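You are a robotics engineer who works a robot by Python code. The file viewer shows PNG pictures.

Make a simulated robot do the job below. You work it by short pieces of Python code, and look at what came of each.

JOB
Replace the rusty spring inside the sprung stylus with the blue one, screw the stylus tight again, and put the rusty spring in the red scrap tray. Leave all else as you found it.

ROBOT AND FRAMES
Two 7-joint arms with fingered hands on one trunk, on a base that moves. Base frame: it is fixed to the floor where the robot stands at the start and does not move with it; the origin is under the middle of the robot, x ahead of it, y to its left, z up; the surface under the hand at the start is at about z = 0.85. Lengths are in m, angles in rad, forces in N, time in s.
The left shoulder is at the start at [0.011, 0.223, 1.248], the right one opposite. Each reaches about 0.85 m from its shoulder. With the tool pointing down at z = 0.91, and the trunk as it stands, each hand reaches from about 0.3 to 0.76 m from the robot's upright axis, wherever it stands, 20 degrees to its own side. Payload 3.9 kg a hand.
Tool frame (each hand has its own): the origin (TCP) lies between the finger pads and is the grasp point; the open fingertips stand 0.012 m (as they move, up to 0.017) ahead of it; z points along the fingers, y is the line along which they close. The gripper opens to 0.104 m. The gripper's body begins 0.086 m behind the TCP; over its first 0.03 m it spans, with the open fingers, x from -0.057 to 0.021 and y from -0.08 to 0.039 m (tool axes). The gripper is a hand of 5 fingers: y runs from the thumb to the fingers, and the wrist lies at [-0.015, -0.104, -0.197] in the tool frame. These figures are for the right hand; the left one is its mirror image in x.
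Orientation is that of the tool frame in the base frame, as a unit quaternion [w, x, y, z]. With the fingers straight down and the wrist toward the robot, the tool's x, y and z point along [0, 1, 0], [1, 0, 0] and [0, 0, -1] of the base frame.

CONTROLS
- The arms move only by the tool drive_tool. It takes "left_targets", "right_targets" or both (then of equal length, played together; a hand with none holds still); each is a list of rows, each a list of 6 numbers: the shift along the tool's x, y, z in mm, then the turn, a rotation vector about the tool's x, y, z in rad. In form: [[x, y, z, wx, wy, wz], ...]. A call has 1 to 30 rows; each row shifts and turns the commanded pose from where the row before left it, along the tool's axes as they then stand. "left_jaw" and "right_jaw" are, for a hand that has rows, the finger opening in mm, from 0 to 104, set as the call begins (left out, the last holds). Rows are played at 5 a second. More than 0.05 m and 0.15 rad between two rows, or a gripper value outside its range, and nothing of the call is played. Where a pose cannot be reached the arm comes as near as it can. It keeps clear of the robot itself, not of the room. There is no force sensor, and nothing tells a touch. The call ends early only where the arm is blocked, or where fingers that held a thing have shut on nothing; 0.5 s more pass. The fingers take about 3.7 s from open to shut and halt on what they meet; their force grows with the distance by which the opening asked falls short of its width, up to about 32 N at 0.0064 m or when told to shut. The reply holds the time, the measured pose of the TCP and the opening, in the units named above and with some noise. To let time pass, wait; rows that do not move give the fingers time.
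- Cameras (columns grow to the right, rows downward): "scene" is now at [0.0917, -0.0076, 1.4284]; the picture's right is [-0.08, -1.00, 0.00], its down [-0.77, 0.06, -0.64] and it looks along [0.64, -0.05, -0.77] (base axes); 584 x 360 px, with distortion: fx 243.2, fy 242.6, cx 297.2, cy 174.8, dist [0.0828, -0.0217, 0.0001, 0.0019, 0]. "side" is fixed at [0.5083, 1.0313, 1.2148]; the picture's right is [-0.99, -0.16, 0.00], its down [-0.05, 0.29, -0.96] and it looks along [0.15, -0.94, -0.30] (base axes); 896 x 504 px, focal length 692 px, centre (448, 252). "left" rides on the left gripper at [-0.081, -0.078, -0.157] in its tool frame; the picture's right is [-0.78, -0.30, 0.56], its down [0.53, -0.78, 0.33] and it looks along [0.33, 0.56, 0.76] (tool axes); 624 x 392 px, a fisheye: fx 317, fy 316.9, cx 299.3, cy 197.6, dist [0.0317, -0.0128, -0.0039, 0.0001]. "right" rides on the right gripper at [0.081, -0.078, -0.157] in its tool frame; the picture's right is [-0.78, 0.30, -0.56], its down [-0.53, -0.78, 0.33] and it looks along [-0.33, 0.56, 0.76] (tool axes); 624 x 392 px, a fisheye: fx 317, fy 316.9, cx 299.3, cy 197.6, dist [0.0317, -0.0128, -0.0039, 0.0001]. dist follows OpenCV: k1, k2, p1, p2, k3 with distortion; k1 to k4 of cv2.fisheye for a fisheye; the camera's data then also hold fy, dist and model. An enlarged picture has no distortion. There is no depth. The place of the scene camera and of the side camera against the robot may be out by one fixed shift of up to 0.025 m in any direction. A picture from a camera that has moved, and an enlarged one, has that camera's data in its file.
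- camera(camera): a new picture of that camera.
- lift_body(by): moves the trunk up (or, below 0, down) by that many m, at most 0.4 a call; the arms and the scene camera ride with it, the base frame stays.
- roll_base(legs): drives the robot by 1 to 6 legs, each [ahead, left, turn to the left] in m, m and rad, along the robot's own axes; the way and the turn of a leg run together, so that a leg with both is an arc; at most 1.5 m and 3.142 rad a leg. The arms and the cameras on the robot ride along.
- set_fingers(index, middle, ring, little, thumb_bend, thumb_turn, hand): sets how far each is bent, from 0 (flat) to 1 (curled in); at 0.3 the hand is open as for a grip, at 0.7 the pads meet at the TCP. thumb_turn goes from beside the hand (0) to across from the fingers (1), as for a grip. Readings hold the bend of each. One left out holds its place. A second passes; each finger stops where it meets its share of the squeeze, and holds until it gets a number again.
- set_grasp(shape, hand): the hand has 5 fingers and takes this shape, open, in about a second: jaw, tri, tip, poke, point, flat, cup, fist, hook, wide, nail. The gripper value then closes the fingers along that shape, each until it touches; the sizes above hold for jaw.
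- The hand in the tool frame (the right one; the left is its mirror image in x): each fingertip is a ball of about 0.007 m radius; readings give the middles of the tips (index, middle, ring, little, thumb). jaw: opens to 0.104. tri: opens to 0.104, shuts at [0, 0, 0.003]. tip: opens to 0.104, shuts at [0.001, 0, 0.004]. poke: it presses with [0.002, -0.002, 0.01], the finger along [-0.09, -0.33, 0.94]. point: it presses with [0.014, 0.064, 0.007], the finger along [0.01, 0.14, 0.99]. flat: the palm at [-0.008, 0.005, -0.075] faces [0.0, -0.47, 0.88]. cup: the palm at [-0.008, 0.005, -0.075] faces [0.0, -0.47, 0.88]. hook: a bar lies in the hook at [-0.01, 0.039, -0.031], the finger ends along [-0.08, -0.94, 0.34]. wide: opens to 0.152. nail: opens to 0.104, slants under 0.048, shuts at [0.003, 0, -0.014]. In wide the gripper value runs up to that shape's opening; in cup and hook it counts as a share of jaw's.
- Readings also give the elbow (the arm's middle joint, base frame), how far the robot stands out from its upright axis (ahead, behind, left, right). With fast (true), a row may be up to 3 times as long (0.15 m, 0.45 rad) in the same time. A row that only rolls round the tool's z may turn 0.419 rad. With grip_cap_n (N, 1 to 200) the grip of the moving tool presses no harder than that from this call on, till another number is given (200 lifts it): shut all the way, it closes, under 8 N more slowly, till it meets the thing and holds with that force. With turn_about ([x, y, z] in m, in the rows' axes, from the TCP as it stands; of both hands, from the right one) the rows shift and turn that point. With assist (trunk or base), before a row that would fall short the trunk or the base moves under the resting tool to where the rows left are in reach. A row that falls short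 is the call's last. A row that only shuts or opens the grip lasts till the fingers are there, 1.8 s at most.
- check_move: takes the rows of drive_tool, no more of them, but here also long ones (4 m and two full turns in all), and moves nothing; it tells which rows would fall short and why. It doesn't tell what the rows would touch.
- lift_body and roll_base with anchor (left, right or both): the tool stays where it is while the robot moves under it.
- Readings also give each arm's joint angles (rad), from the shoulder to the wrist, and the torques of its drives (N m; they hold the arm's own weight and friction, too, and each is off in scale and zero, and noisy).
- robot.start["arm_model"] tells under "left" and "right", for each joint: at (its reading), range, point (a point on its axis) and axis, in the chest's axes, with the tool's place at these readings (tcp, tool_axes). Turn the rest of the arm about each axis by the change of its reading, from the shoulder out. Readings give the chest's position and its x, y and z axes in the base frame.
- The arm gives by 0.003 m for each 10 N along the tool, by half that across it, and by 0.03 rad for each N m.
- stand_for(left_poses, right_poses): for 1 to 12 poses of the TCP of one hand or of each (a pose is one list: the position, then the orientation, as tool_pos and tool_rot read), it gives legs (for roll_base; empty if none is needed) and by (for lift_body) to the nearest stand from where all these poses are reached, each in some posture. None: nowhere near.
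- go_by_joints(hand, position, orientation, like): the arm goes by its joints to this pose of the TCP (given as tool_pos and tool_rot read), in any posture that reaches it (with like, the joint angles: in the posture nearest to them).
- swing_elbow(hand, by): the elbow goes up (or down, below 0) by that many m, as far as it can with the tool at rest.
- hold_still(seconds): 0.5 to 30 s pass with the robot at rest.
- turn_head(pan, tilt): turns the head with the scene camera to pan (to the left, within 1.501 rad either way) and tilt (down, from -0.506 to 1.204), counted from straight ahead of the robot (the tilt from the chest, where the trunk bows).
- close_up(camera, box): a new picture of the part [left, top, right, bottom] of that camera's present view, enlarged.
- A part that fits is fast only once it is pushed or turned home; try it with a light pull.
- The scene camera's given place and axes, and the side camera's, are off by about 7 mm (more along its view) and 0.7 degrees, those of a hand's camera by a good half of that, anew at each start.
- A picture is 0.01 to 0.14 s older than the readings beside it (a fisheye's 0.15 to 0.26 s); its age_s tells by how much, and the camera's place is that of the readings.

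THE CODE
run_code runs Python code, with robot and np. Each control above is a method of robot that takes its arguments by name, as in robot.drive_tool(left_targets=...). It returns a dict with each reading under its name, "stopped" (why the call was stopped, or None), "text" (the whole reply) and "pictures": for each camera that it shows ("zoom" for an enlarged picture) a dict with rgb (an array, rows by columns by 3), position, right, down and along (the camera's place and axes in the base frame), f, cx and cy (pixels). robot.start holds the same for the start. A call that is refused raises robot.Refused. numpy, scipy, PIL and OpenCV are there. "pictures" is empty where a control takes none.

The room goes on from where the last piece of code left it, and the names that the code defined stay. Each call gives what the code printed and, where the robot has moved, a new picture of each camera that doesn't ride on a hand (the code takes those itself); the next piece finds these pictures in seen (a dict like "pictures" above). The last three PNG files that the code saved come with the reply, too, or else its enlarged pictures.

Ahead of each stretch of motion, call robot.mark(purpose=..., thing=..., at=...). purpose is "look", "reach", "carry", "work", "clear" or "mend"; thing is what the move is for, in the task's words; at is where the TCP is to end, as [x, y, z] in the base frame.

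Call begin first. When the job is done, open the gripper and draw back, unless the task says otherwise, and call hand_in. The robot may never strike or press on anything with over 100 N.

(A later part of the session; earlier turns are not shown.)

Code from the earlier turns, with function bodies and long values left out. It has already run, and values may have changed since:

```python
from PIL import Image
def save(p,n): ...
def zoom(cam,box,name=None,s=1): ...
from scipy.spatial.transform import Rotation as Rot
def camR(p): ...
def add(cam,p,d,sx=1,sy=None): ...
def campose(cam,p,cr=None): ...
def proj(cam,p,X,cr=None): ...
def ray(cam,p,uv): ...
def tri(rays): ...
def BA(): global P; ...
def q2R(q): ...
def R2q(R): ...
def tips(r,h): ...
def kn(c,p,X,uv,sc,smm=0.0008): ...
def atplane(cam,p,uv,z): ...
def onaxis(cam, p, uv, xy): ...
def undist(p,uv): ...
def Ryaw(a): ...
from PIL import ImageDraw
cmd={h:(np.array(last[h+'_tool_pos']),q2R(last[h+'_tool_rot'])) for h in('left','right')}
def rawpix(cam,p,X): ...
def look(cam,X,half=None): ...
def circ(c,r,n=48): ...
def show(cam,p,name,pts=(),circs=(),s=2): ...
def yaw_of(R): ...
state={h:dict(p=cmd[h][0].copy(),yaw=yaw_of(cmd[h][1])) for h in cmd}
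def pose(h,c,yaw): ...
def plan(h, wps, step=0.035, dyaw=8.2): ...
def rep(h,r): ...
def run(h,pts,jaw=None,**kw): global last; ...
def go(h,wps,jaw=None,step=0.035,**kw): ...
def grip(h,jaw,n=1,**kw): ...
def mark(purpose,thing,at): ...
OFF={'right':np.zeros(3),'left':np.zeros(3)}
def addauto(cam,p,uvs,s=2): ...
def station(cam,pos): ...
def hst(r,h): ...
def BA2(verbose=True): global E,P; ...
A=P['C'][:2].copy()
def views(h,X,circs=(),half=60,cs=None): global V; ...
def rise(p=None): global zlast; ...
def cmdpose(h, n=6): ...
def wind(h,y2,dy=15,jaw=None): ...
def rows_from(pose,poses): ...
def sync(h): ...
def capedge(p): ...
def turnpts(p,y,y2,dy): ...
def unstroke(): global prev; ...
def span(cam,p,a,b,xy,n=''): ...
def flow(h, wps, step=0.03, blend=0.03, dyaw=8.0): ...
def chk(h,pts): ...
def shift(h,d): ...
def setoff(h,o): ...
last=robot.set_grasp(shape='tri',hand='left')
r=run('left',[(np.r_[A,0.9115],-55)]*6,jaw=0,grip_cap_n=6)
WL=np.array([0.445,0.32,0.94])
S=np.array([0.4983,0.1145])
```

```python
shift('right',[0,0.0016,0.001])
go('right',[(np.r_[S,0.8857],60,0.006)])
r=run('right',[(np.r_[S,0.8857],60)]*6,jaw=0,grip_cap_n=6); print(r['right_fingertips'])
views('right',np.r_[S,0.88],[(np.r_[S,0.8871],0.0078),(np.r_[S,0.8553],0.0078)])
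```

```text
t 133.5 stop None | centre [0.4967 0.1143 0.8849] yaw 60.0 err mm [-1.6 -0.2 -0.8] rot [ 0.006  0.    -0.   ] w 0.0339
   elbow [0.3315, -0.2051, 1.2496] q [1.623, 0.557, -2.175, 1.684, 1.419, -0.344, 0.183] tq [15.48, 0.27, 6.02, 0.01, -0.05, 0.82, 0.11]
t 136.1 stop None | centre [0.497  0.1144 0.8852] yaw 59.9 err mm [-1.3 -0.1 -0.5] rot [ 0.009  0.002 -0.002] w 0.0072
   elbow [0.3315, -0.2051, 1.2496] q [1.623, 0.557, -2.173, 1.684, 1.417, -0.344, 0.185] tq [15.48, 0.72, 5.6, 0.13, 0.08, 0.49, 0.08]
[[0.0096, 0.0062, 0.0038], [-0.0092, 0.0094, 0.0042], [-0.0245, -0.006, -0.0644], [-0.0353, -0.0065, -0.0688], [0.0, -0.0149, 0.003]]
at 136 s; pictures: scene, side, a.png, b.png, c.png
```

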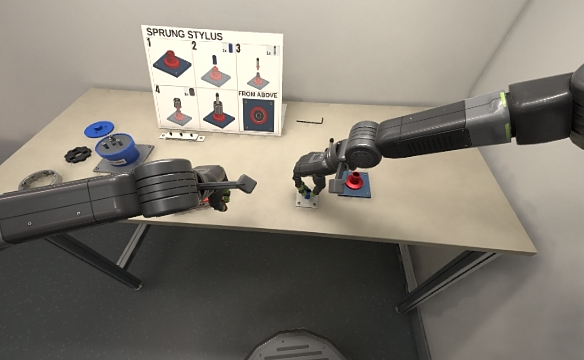

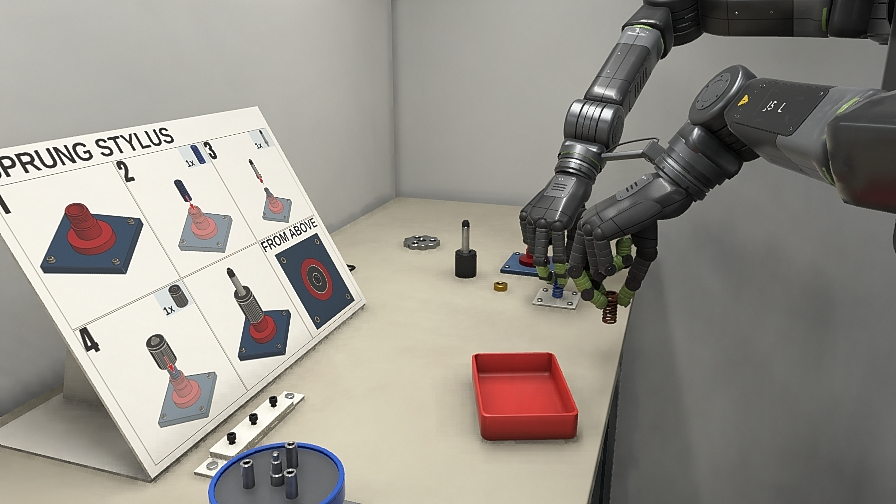

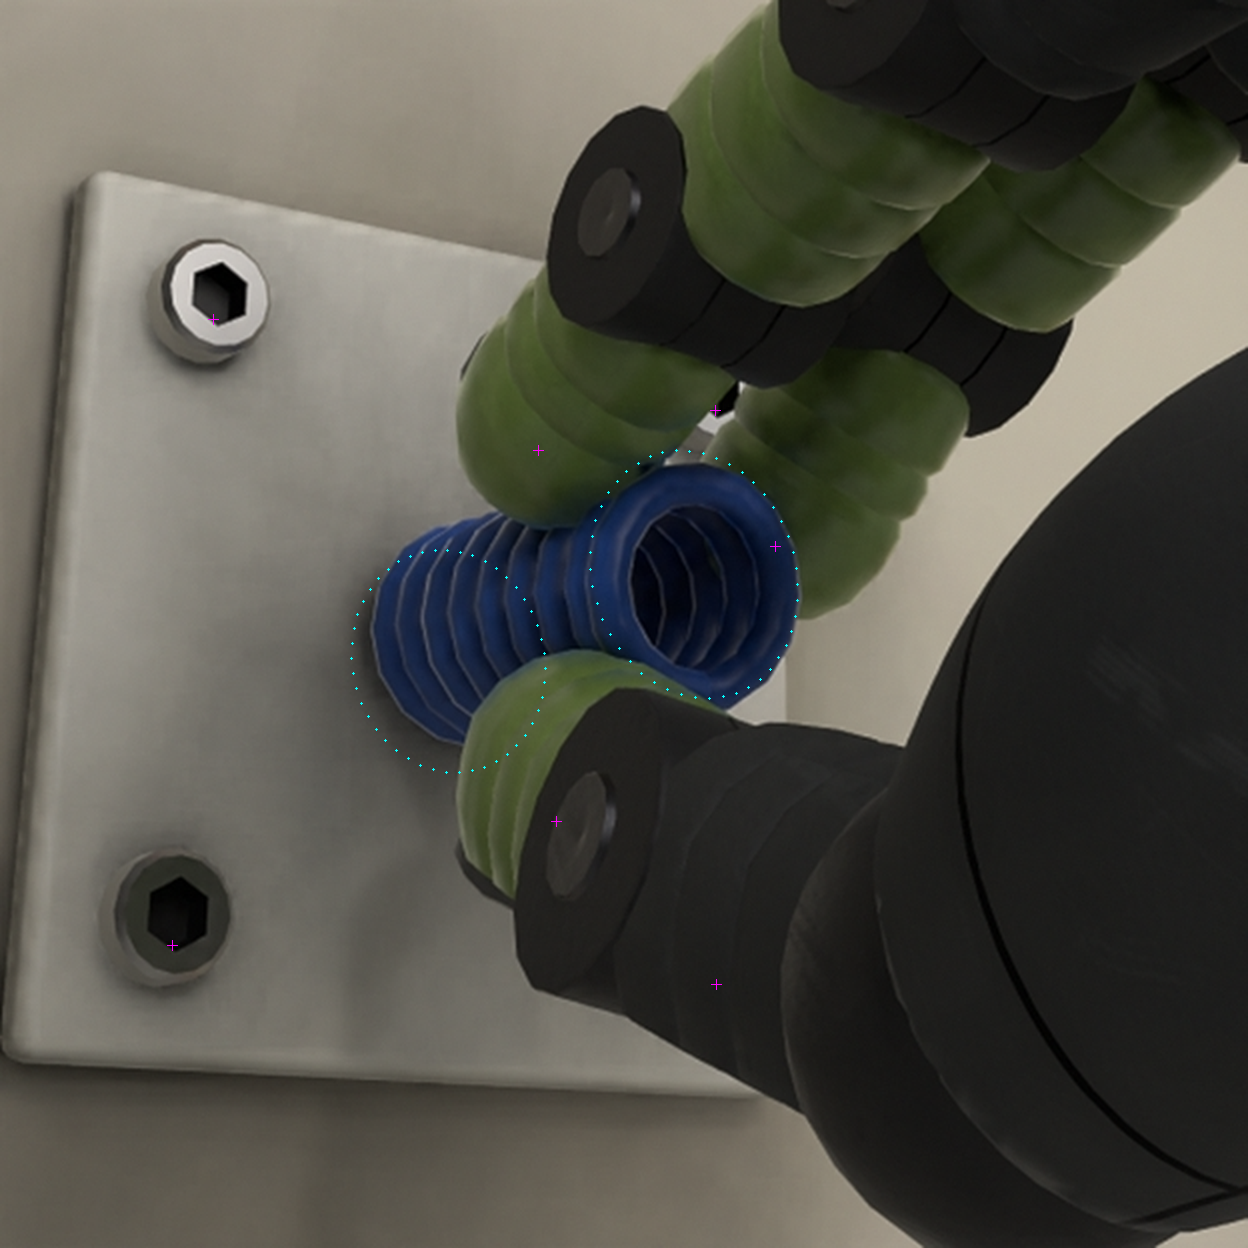

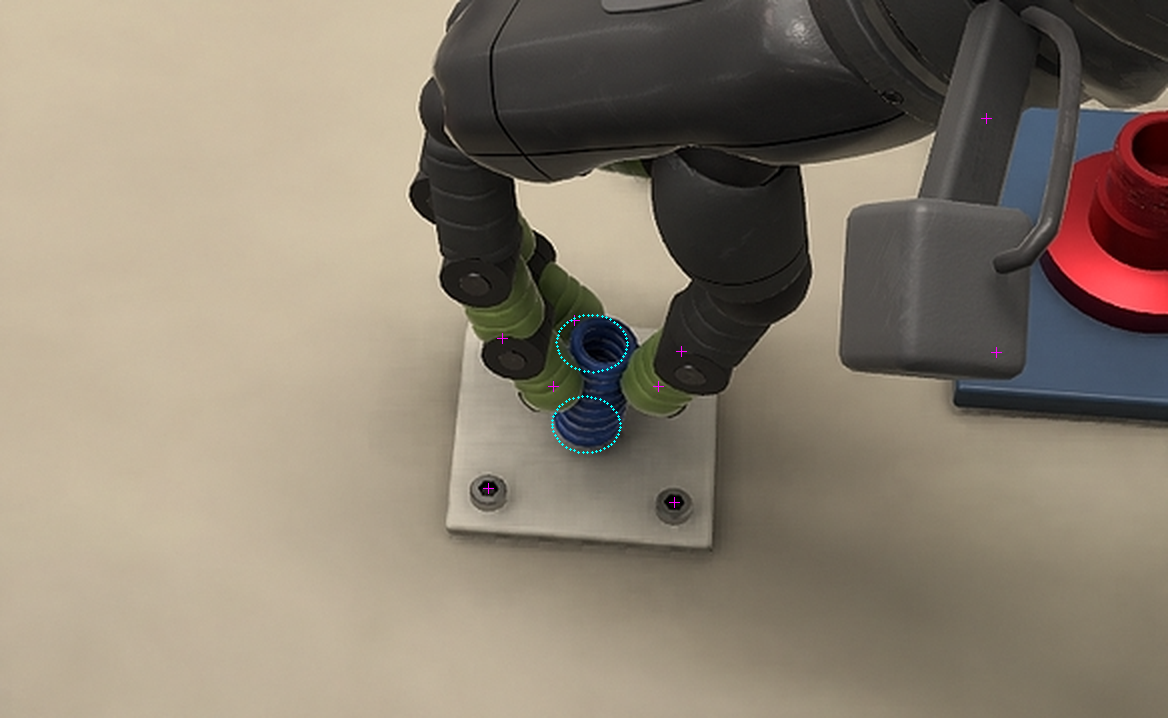

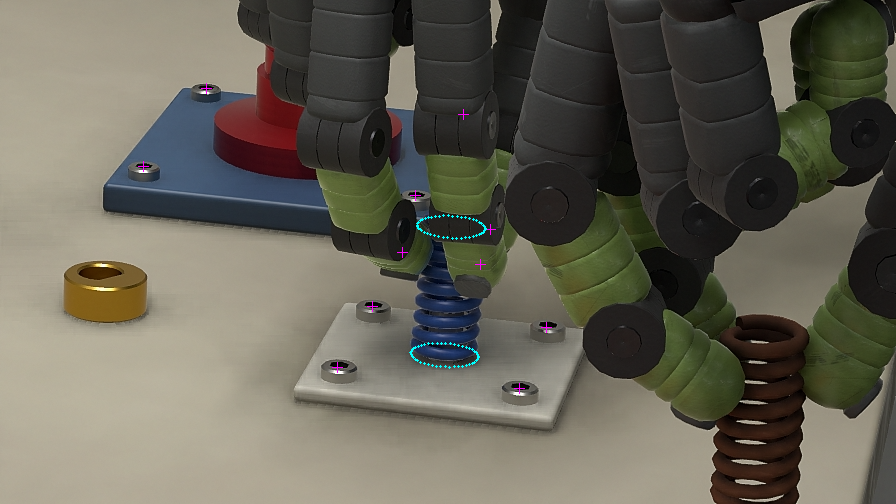

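```python
mark('carry','blue spring',np.r_[A,0.912])
p0=plan('right',[(np.r_[S,0.906],60,0.004)])
sv=dict(state['right']); state['right']=dict(p=p0[-1][0],yaw=60)
p1=flow('right',[(np.r_[S,0.96],60),(np.r_[A,0.96],60),(np.r_[A,0.938],60)],step=0.025,blend=0.03); state['right']=sv
run('right',chk('right',p0+p1))
views('right',np.r_[A,0.915],[(np.r_[A,0.9394],0.0078),(np.r_[A,0.9076],0.0078),(np.r_[A,0.8966],0.0087)]); print(last['right_fingertips'])
```

```text
t 140.4 stop None | centre [ 0.5357 -0.0241  0.9369] yaw 59.9 err mm [-0.4 -0.8 -1.1] rot [ 0.009  0.002 -0.002] w 0.0062
   elbow [0.2651, -0.2871, 1.2496] q [1.604, 0.88, -1.974, 1.571, 1.981, -0.606, -0.614] tq [14.84, -0.14, 6.56, 0.06, 0.31, 0.59, 0.08]
[[0.011, 0.0055, 0.0038], [-0.0092, 0.0094, 0.0042], [-0.0257, -0.0049, -0.0652], [-0.0382, -0.0059, -0.0712], [0.0012, -0.0157, 0.0036]]
at 140 s; pictures: scene, side, a.png, b.png, c.png
```

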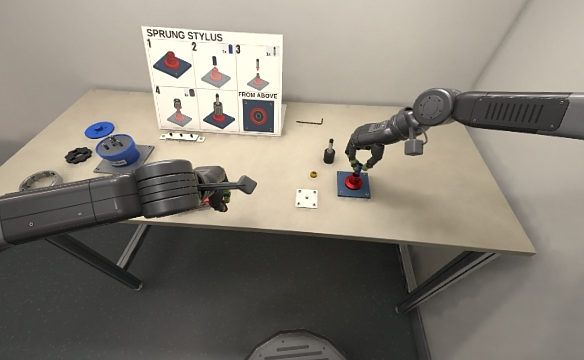

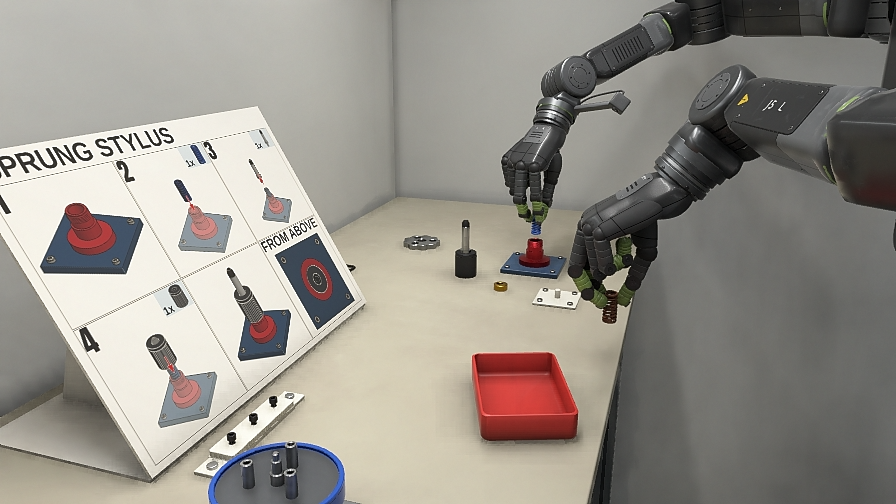

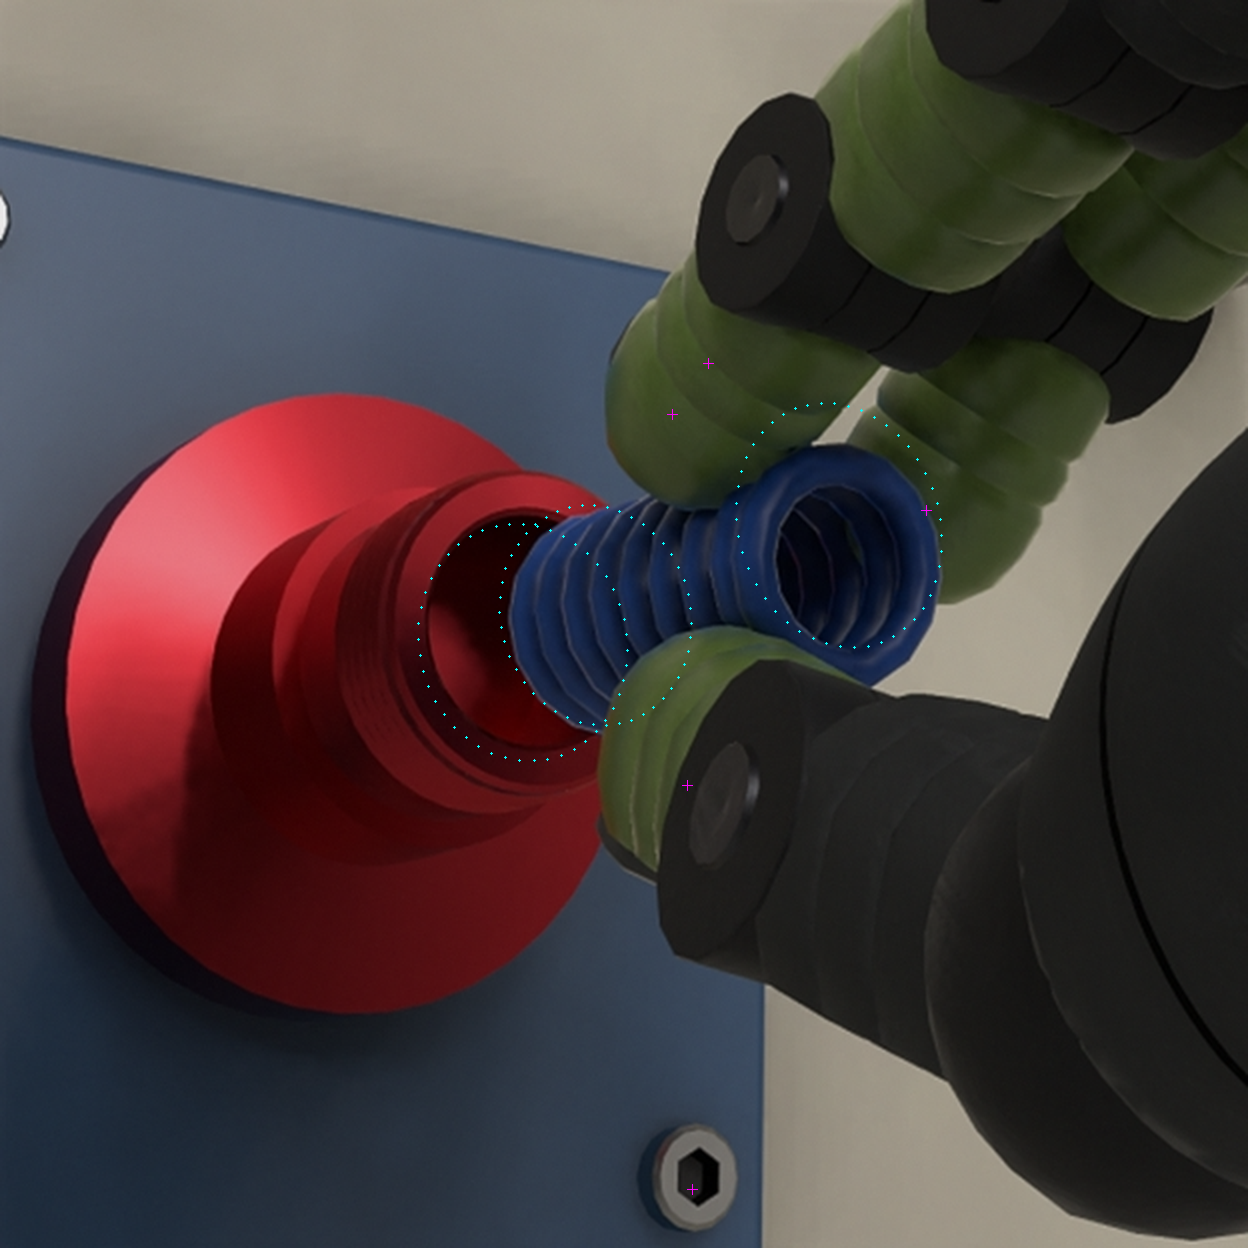

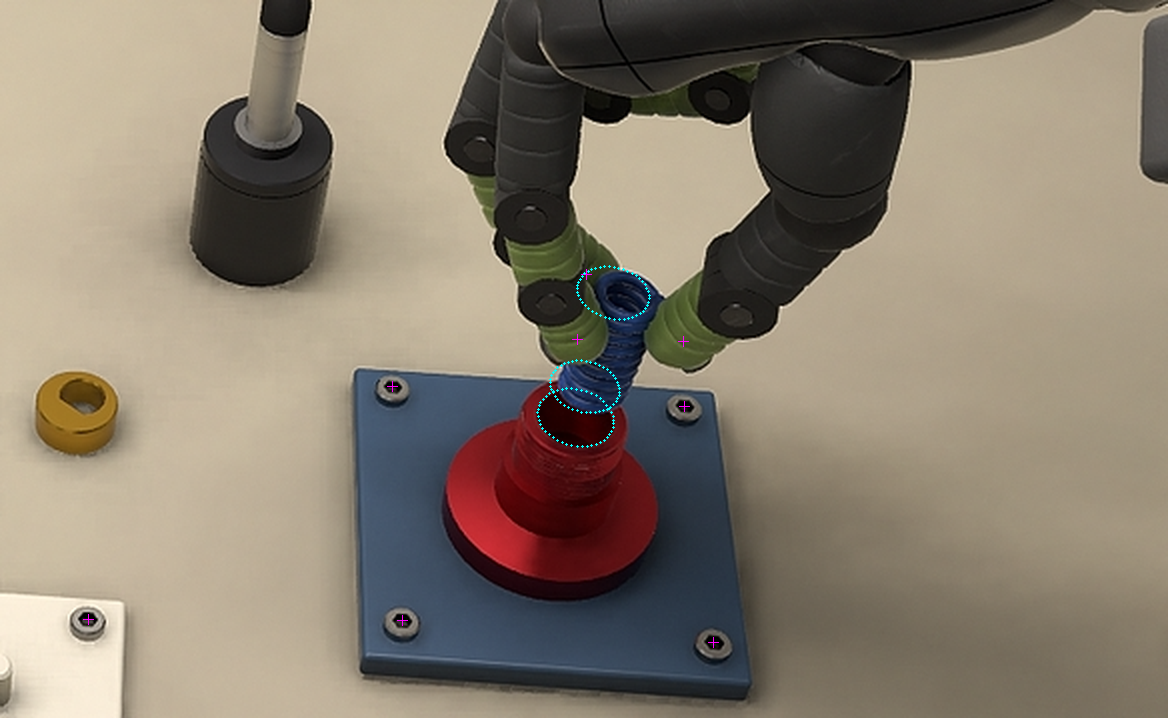

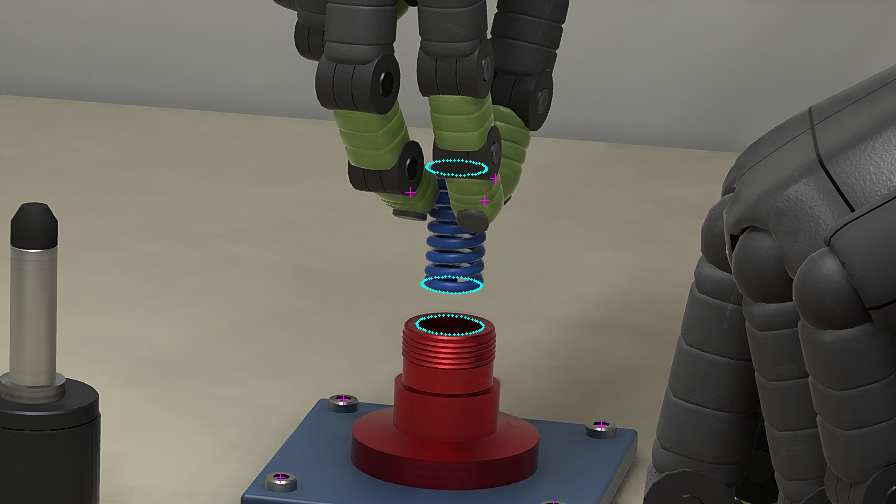

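```python
def crop(cam,p,X,half,s,circs=(),n=24):
    u,v=proj(cam,p,X); u0,v0=int(u-half),int(v-half)
    a=p['rgb'].astype(float); a=255*(a/255)**0.7
    im=Image.fromarray(a.astype(np.uint8)).crop((u0,v0,u0+2*half,v0+2*half)).resize((int(2*half*s),)*2,Image.LANCZOS); d=ImageDraw.Draw(im)
    for c,r in circs:
        for u,v in (proj(cam,p,circ(c,r,n))-[u0,v0])*s: d.ellipse([u-1.5,v-1.5,u+1.5,v+1.5],fill=(255,255,0))
    return np.array(im)
def crops(X,circs,name='a.png',hs=45):
    Image.fromarray(np.hstack([crop('scene',V['scene'],X,hs+15,400/(hs+15),circs),crop('side',V['side'],X,2*hs+10,400/(2*hs+10),circs)])).save(name)
A2=A+[0.0003,0]
bt=np.r_[A2+[-0.0008,-0.0012],0.9074]; tp=np.r_[A2+[-0.0013,-0.0031],0.9392]
crops(np.r_[A,0.914],[(bt,0.0078),(tp,0.0078),((bt+tp)/2,0.0078),(np.r_[A2,0.8966],0.0087)])
```

```text
at 140 s; pictures: a.png
```

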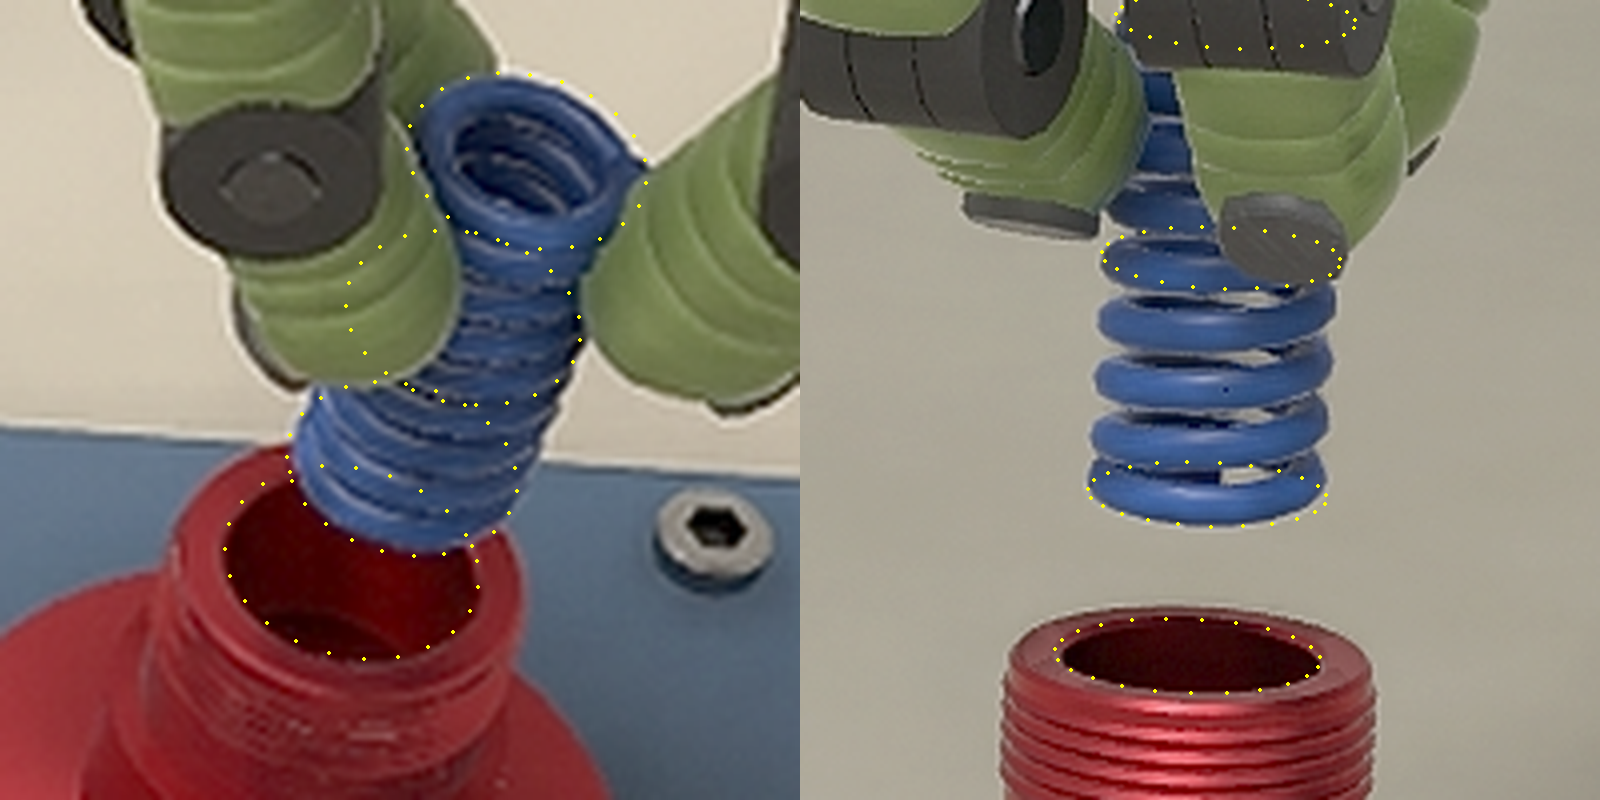

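```python
TILT={'right':np.eye(3),'left':np.eye(3)}
def pose(h,c,yaw):
    R=Ryaw(yaw)@TILT[h]; return np.array(c,float)-R@OFF[h],R
def held(h,bt,tp):
    # from now on steer the held part by its foot, with its axis upright
    p,R=cmd[h]; ax=(tp-bt)/np.linalg.norm(tp-bt); w=np.cross(ax,[0,0,1.]); 
    TILT[h]=Ryaw(state[h]['yaw']).T@Rot.from_rotvec(w).as_matrix()@R
    setoff(h,R.T@(bt-p)); print('off',OFF[h],'tilt deg',np.degrees(Rot.from_matrix(TILT[h]).as_rotvec()))
def ease(h,c,yaw,n,**kw):
    # like go, but spreads a change of tilt over the rows
    global last
    Ra=cmd[h][1]; ca=cmd[h][0]+Ra@OFF[h]; pb,Rb=pose(h,c,yaw); w=Rot.from_matrix(Ra.T@Rb).as_rotvec(); ps_=[]
    for i in range(1,n+1):
        R=Ra@Rot.from_rotvec(w*i/n).as_matrix(); ps_.append((ca+(np.array(c)-ca)*i/n-R@OFF[h],R))
    r=robot.drive_tool(**{h+'_targets':rows_from(cmd[h],ps_)},**kw); last=r
    cmd[h]=ps_[-1]; state[h]=dict(p=np.array(c,float),yaw=yaw); rep(h,r)
    if r['stopped']: raise RuntimeError(r['text'])
    return r
held('right',bt,tp+[0.0001,0,0])
ease('right',np.r_[A2,0.9005],60,4)
views('right',np.r_[A,0.91],[(np.r_[A2,0.8966],0.0085)])
bt=np.r_[A2,0.9005]; tp=bt+[0,0,0.0318]
crops(np.r_[A,0.910],[(bt,0.0078),(tp,0.0078),((bt+tp)/2,0.0078),(np.r_[A2,0.8966],0.0118)],'b.png')
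```

```text
off [-0.0002 -0.0003  0.0306] tilt deg [ 3.3189 -1.0855 -0.    ]
t 141.7 stop None | centre [ 0.5375 -0.0239  0.8999] yaw 59.8 err mm [ 1.  -0.8 -0.6] rot [ 0.004 -0.002 -0.003] w 0.0062
   elbow [0.2768, -0.2731, 1.2567] q [1.635, 0.831, -2.023, 1.567, 1.904, -0.613, -0.524] tq [15.79, -0.32, 6.35, 0.16, 0.17, 0.52, 0.08]
at 142 s; pictures: scene, side, a.png, c.png, b.png
```

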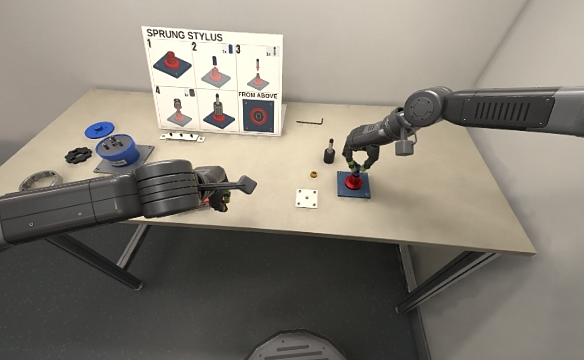

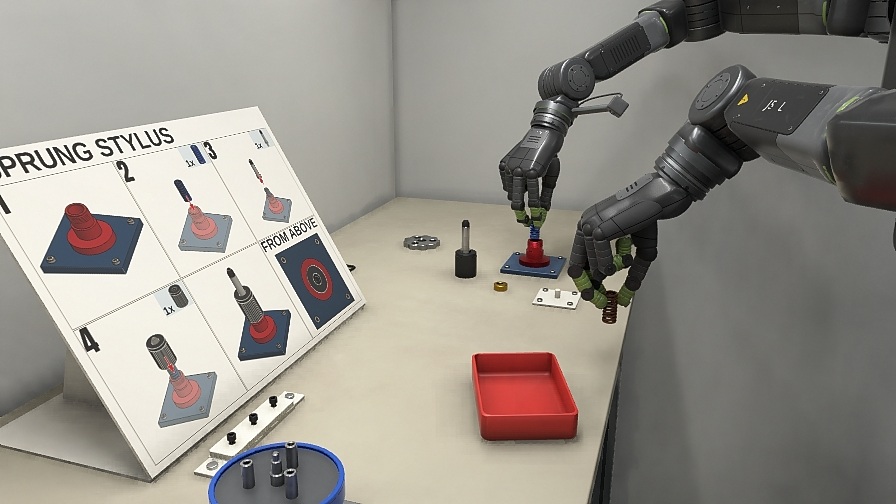

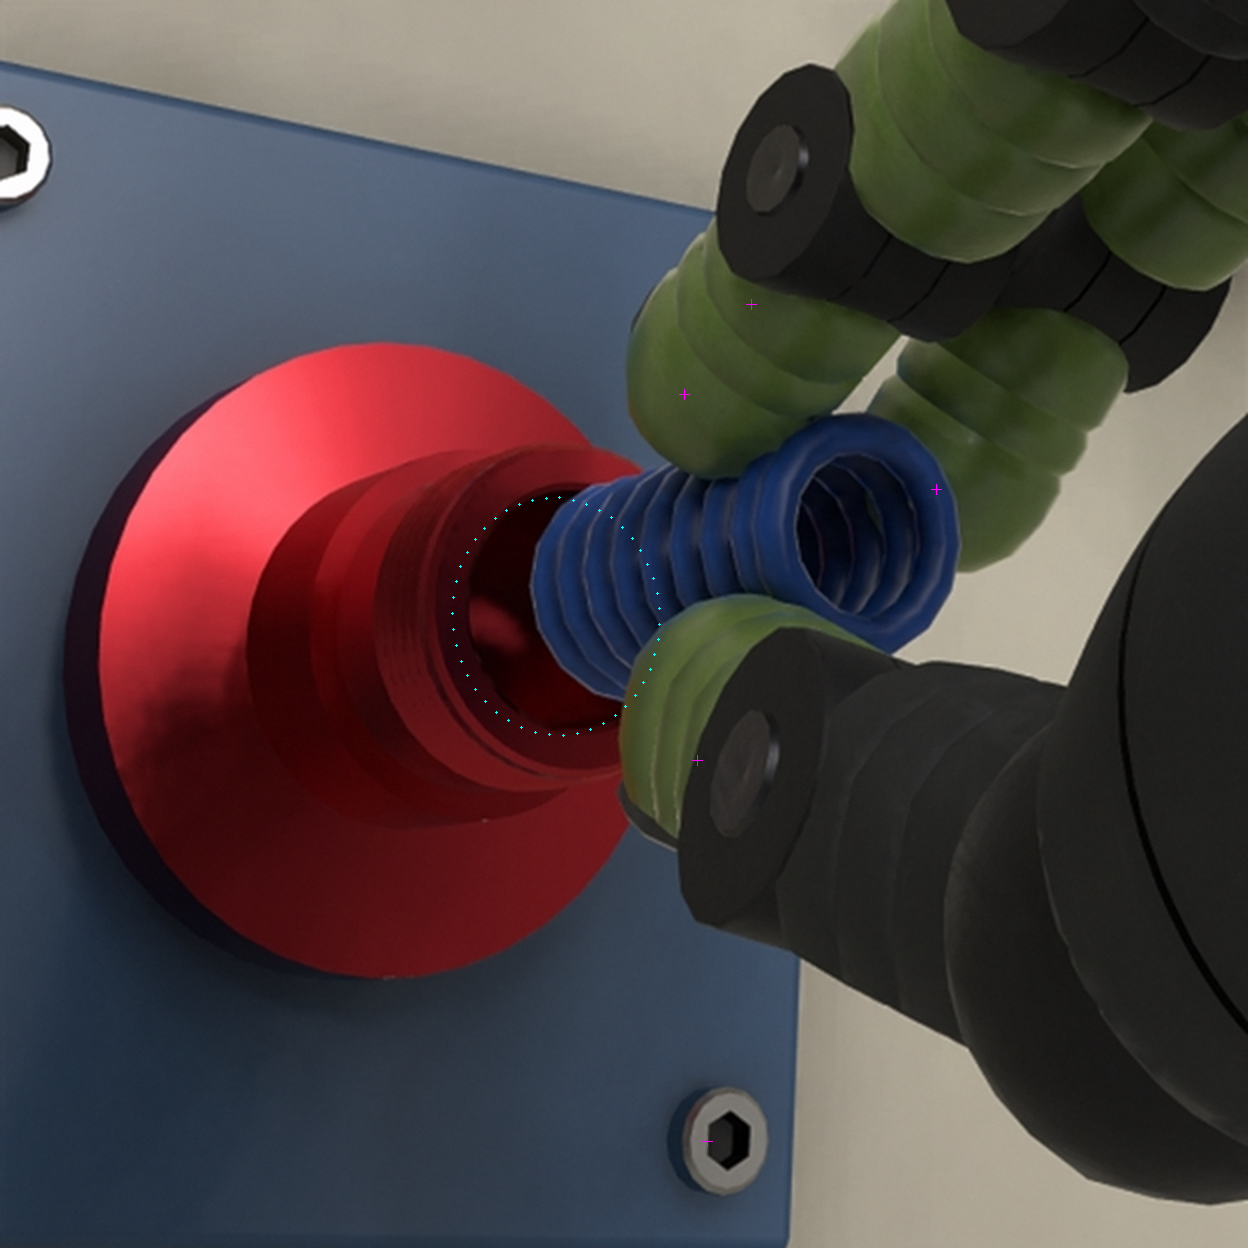

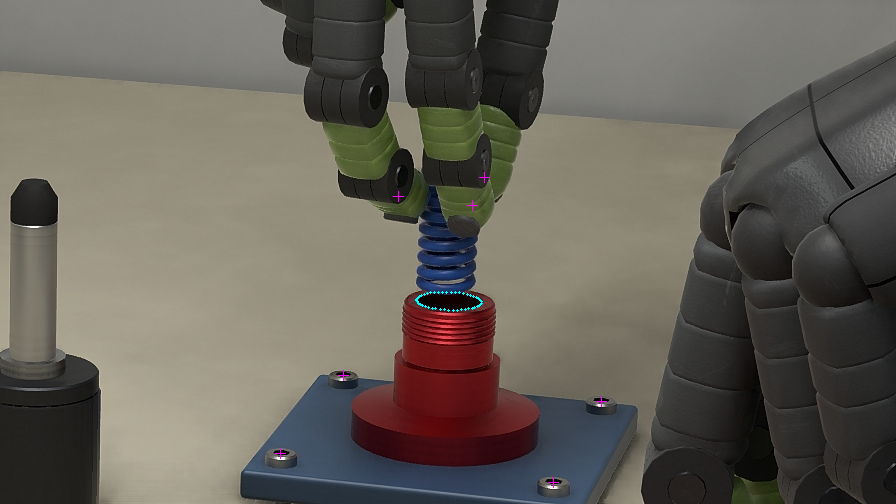

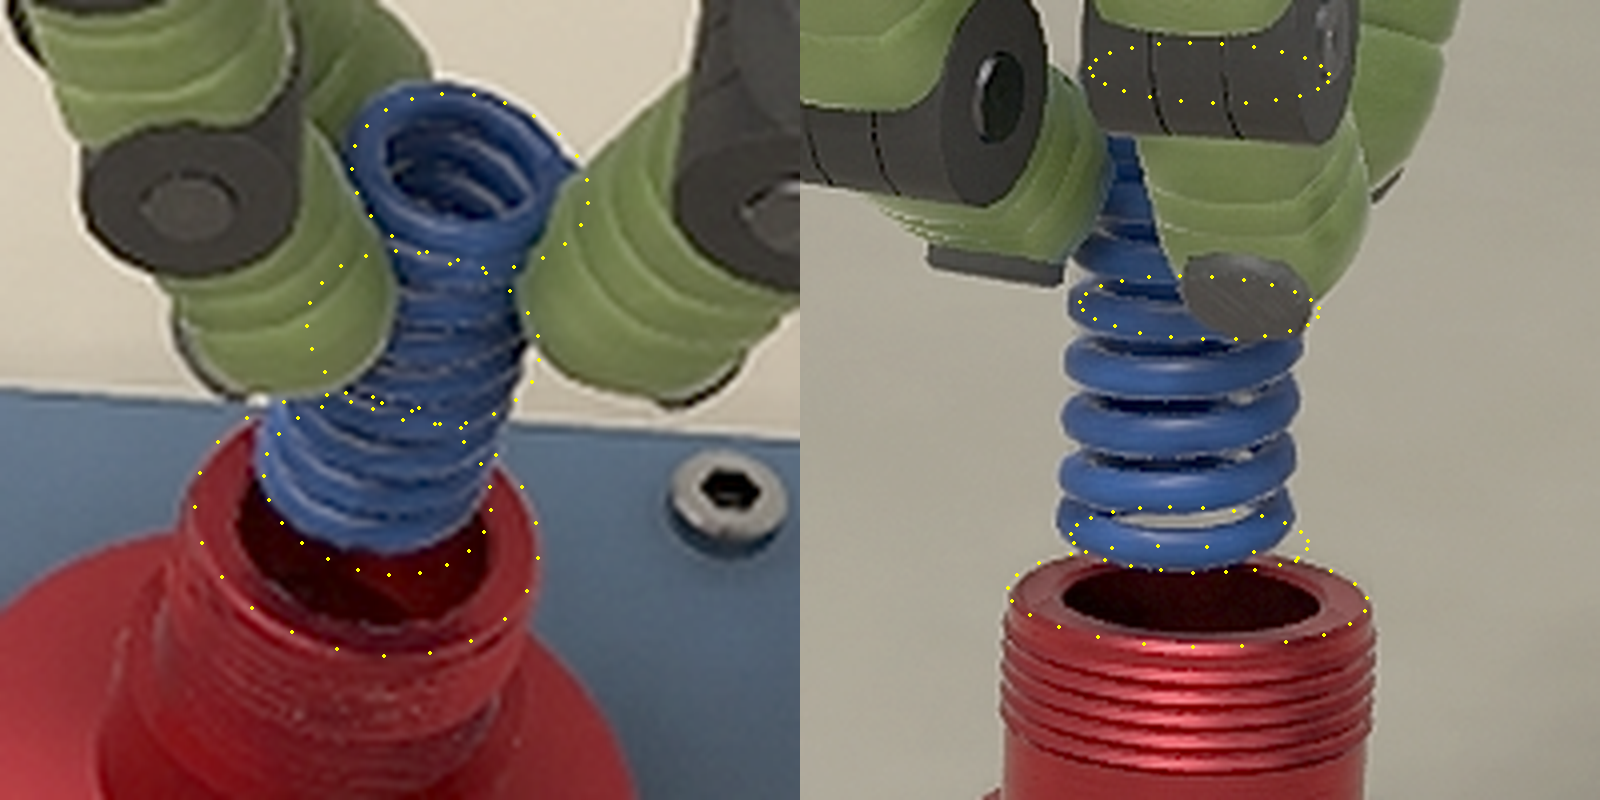

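```python
shift('right',[0.0010,0.00025,0.0007])
ease('right',np.r_[A2,0.8992],60,2)
V={c:look(c,np.r_[A,0.91]) for c in('scene','side')}
bt=np.r_[A2,0.8992]; tp=bt+[0,0,0.0318]
crops(np.r_[A,0.910],[(bt,0.0078),(tp,0.0078),(np.r_[A2,0.8966],0.0118)],'b.png')
```

```text
t 142.4 stop None | centre [ 0.5349 -0.0238  0.8979] yaw 59.9 err mm [-1.5 -0.6 -1.3] rot [ 0.001 -0.001 -0.001] w 0.0062
   elbow [0.2765, -0.2746, 1.253] q [1.63, 0.833, -2.023, 1.569, 1.899, -0.609, -0.522] tq [14.9, 0.38, 6.41, -0.43, 0.22, 0.69, 0.01]
at 142 s; pictures: scene, side, b.png
```

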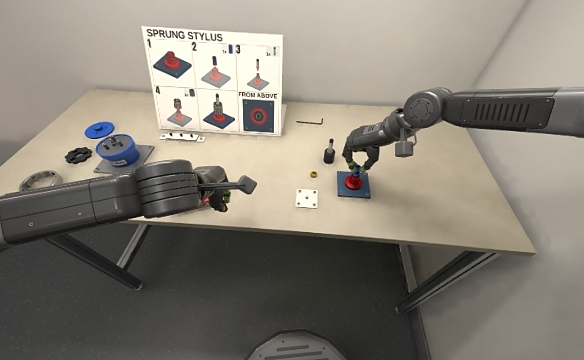

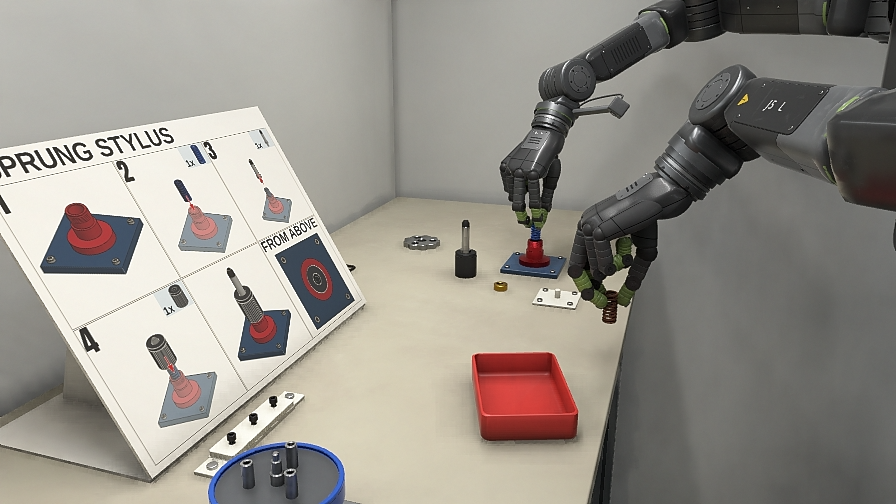

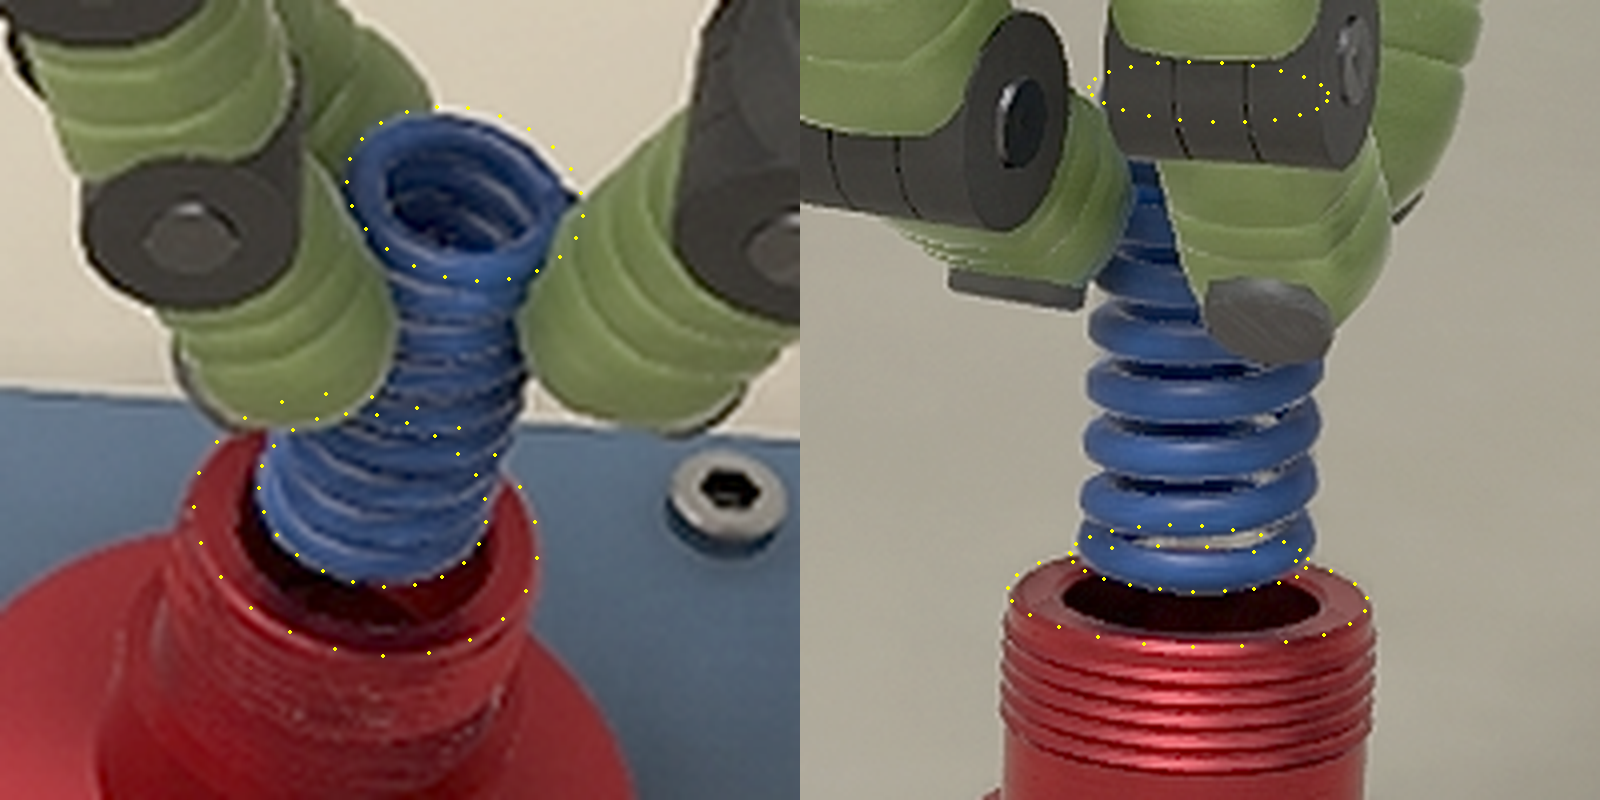

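```python
shift('right',[-0.0002,0.0001,0])
ease('right',np.r_[A2,0.8915],60,5)
V={c:look(c,np.r_[A,0.91]) for c in('scene','side')}
bt=np.r_[A2,0.8915]; tp=bt+[0,0,0.0318]
crops(np.r_[A,0.908],[(tp,0.0078),(np.r_[A2,0.8966],0.0118)],'b.png')
```

```text
t 143.6 stop None | centre [ 0.5368 -0.023   0.8939] yaw 60.0 err mm [0.3 0.1 2.4] rot [ 0.004 -0.004 -0.   ] w 0.0063
   elbow [0.2772, -0.2743, 1.2481] q [1.614, 0.827, -2.016, 1.555, 1.901, -0.602, -0.531] tq [12.03, -1.1, 4.94, -0.03, 0.17, 0.45, -0.03]
at 144 s; pictures: scene, side, b.png
```

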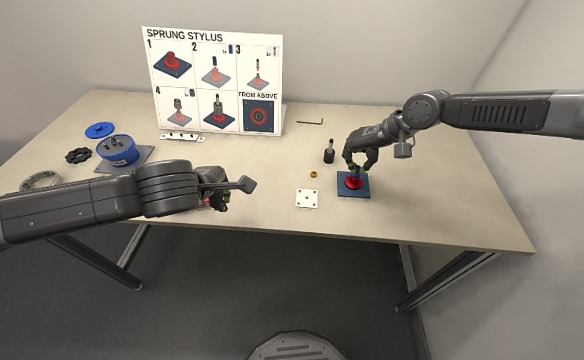

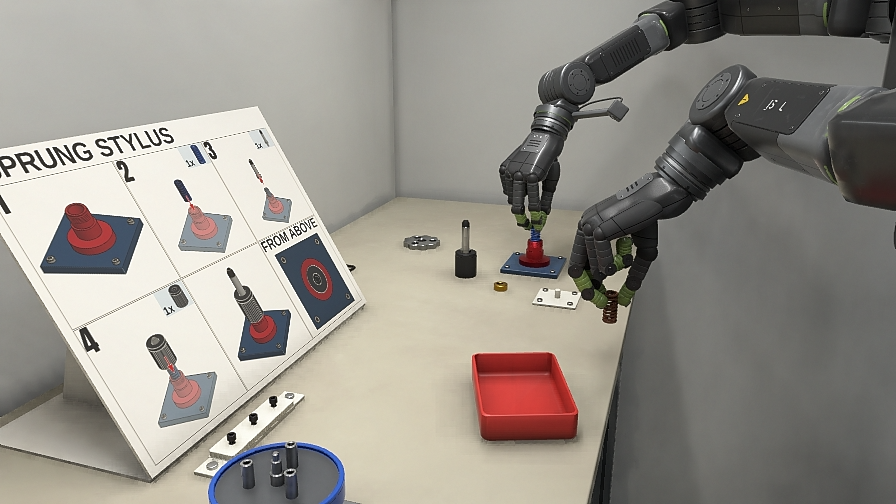

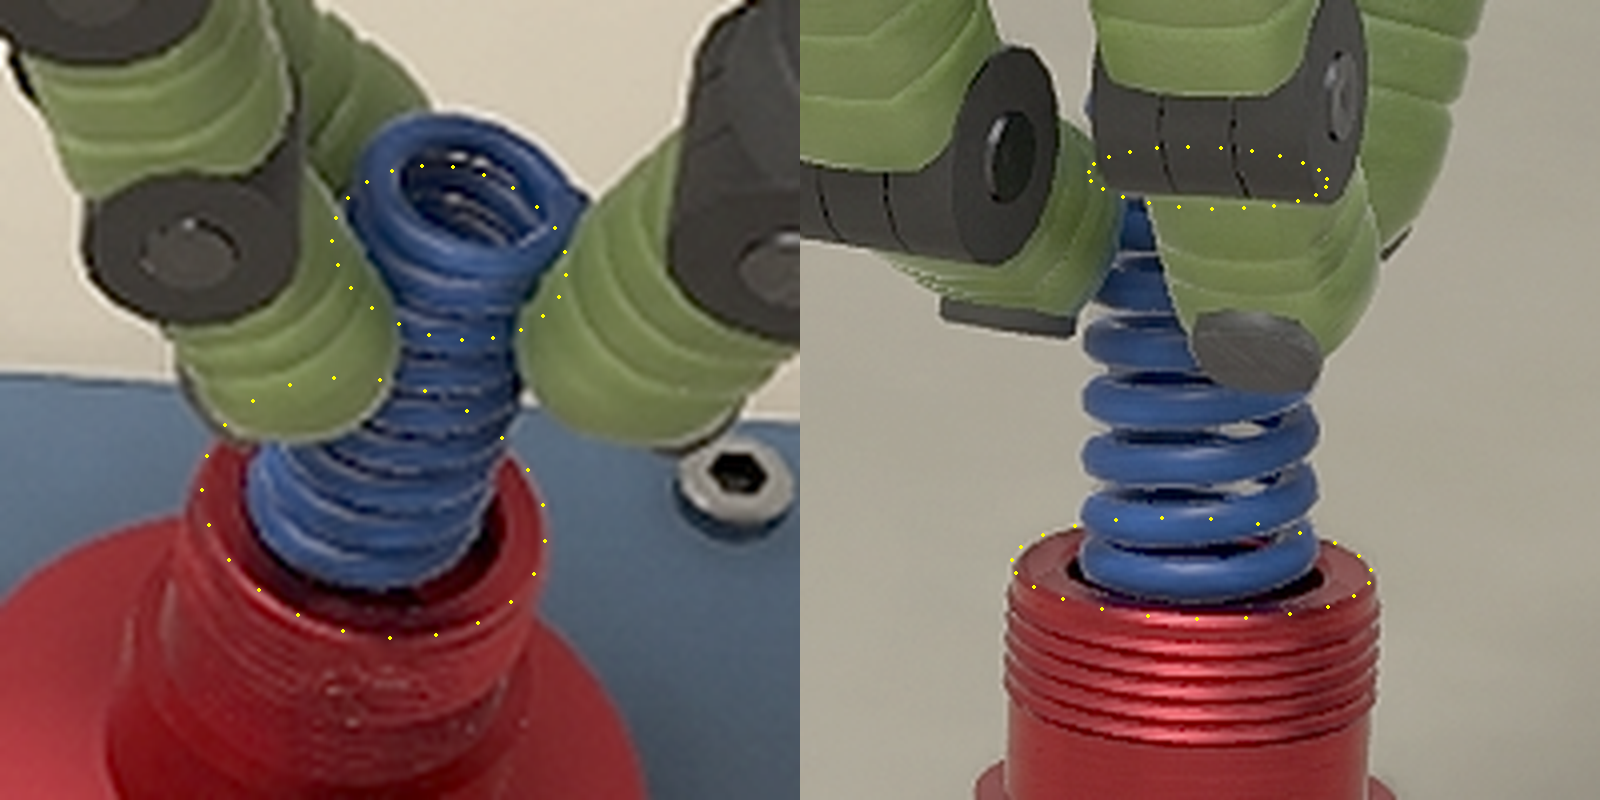

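```python
mark('mend','blue spring',np.r_[A,0.928])
shift('right',[-0.0002,0.0009,0])
p=state['right']['p']
run('right',[(np.r_[p[:2],0.8945],60),(np.r_[p[:2],0.8970],60),(np.r_[A2,0.8975],60)])
V={c:look(c,np.r_[A,0.91]) for c in('scene','side')}
bt=np.r_[A2,0.8975]; tp=bt+[0,0,0.0318]
crops(np.r_[A,0.908],[(bt,0.0078),(tp,0.0078),(np.r_[A2,0.8966],0.0118)],'b.png')
show('right',look('right',np.r_[A,0.905],52),'a.png');
```

```text
t 144.6 stop None | centre [ 0.5356 -0.0241  0.8968] yaw 59.9 err mm [-0.8 -0.9 -0.7] rot [ 0.001 -0.001 -0.001] w 0.006
   elbow [0.2734, -0.2783, 1.2536] q [1.621, 0.833, -2.014, 1.564, 1.897, -0.611, -0.527] tq [15.39, 0.44, 6.68, 0.14, 0.33, 0.5, 0.03]
at 145 s; pictures: scene, side, b.png, a.png
```

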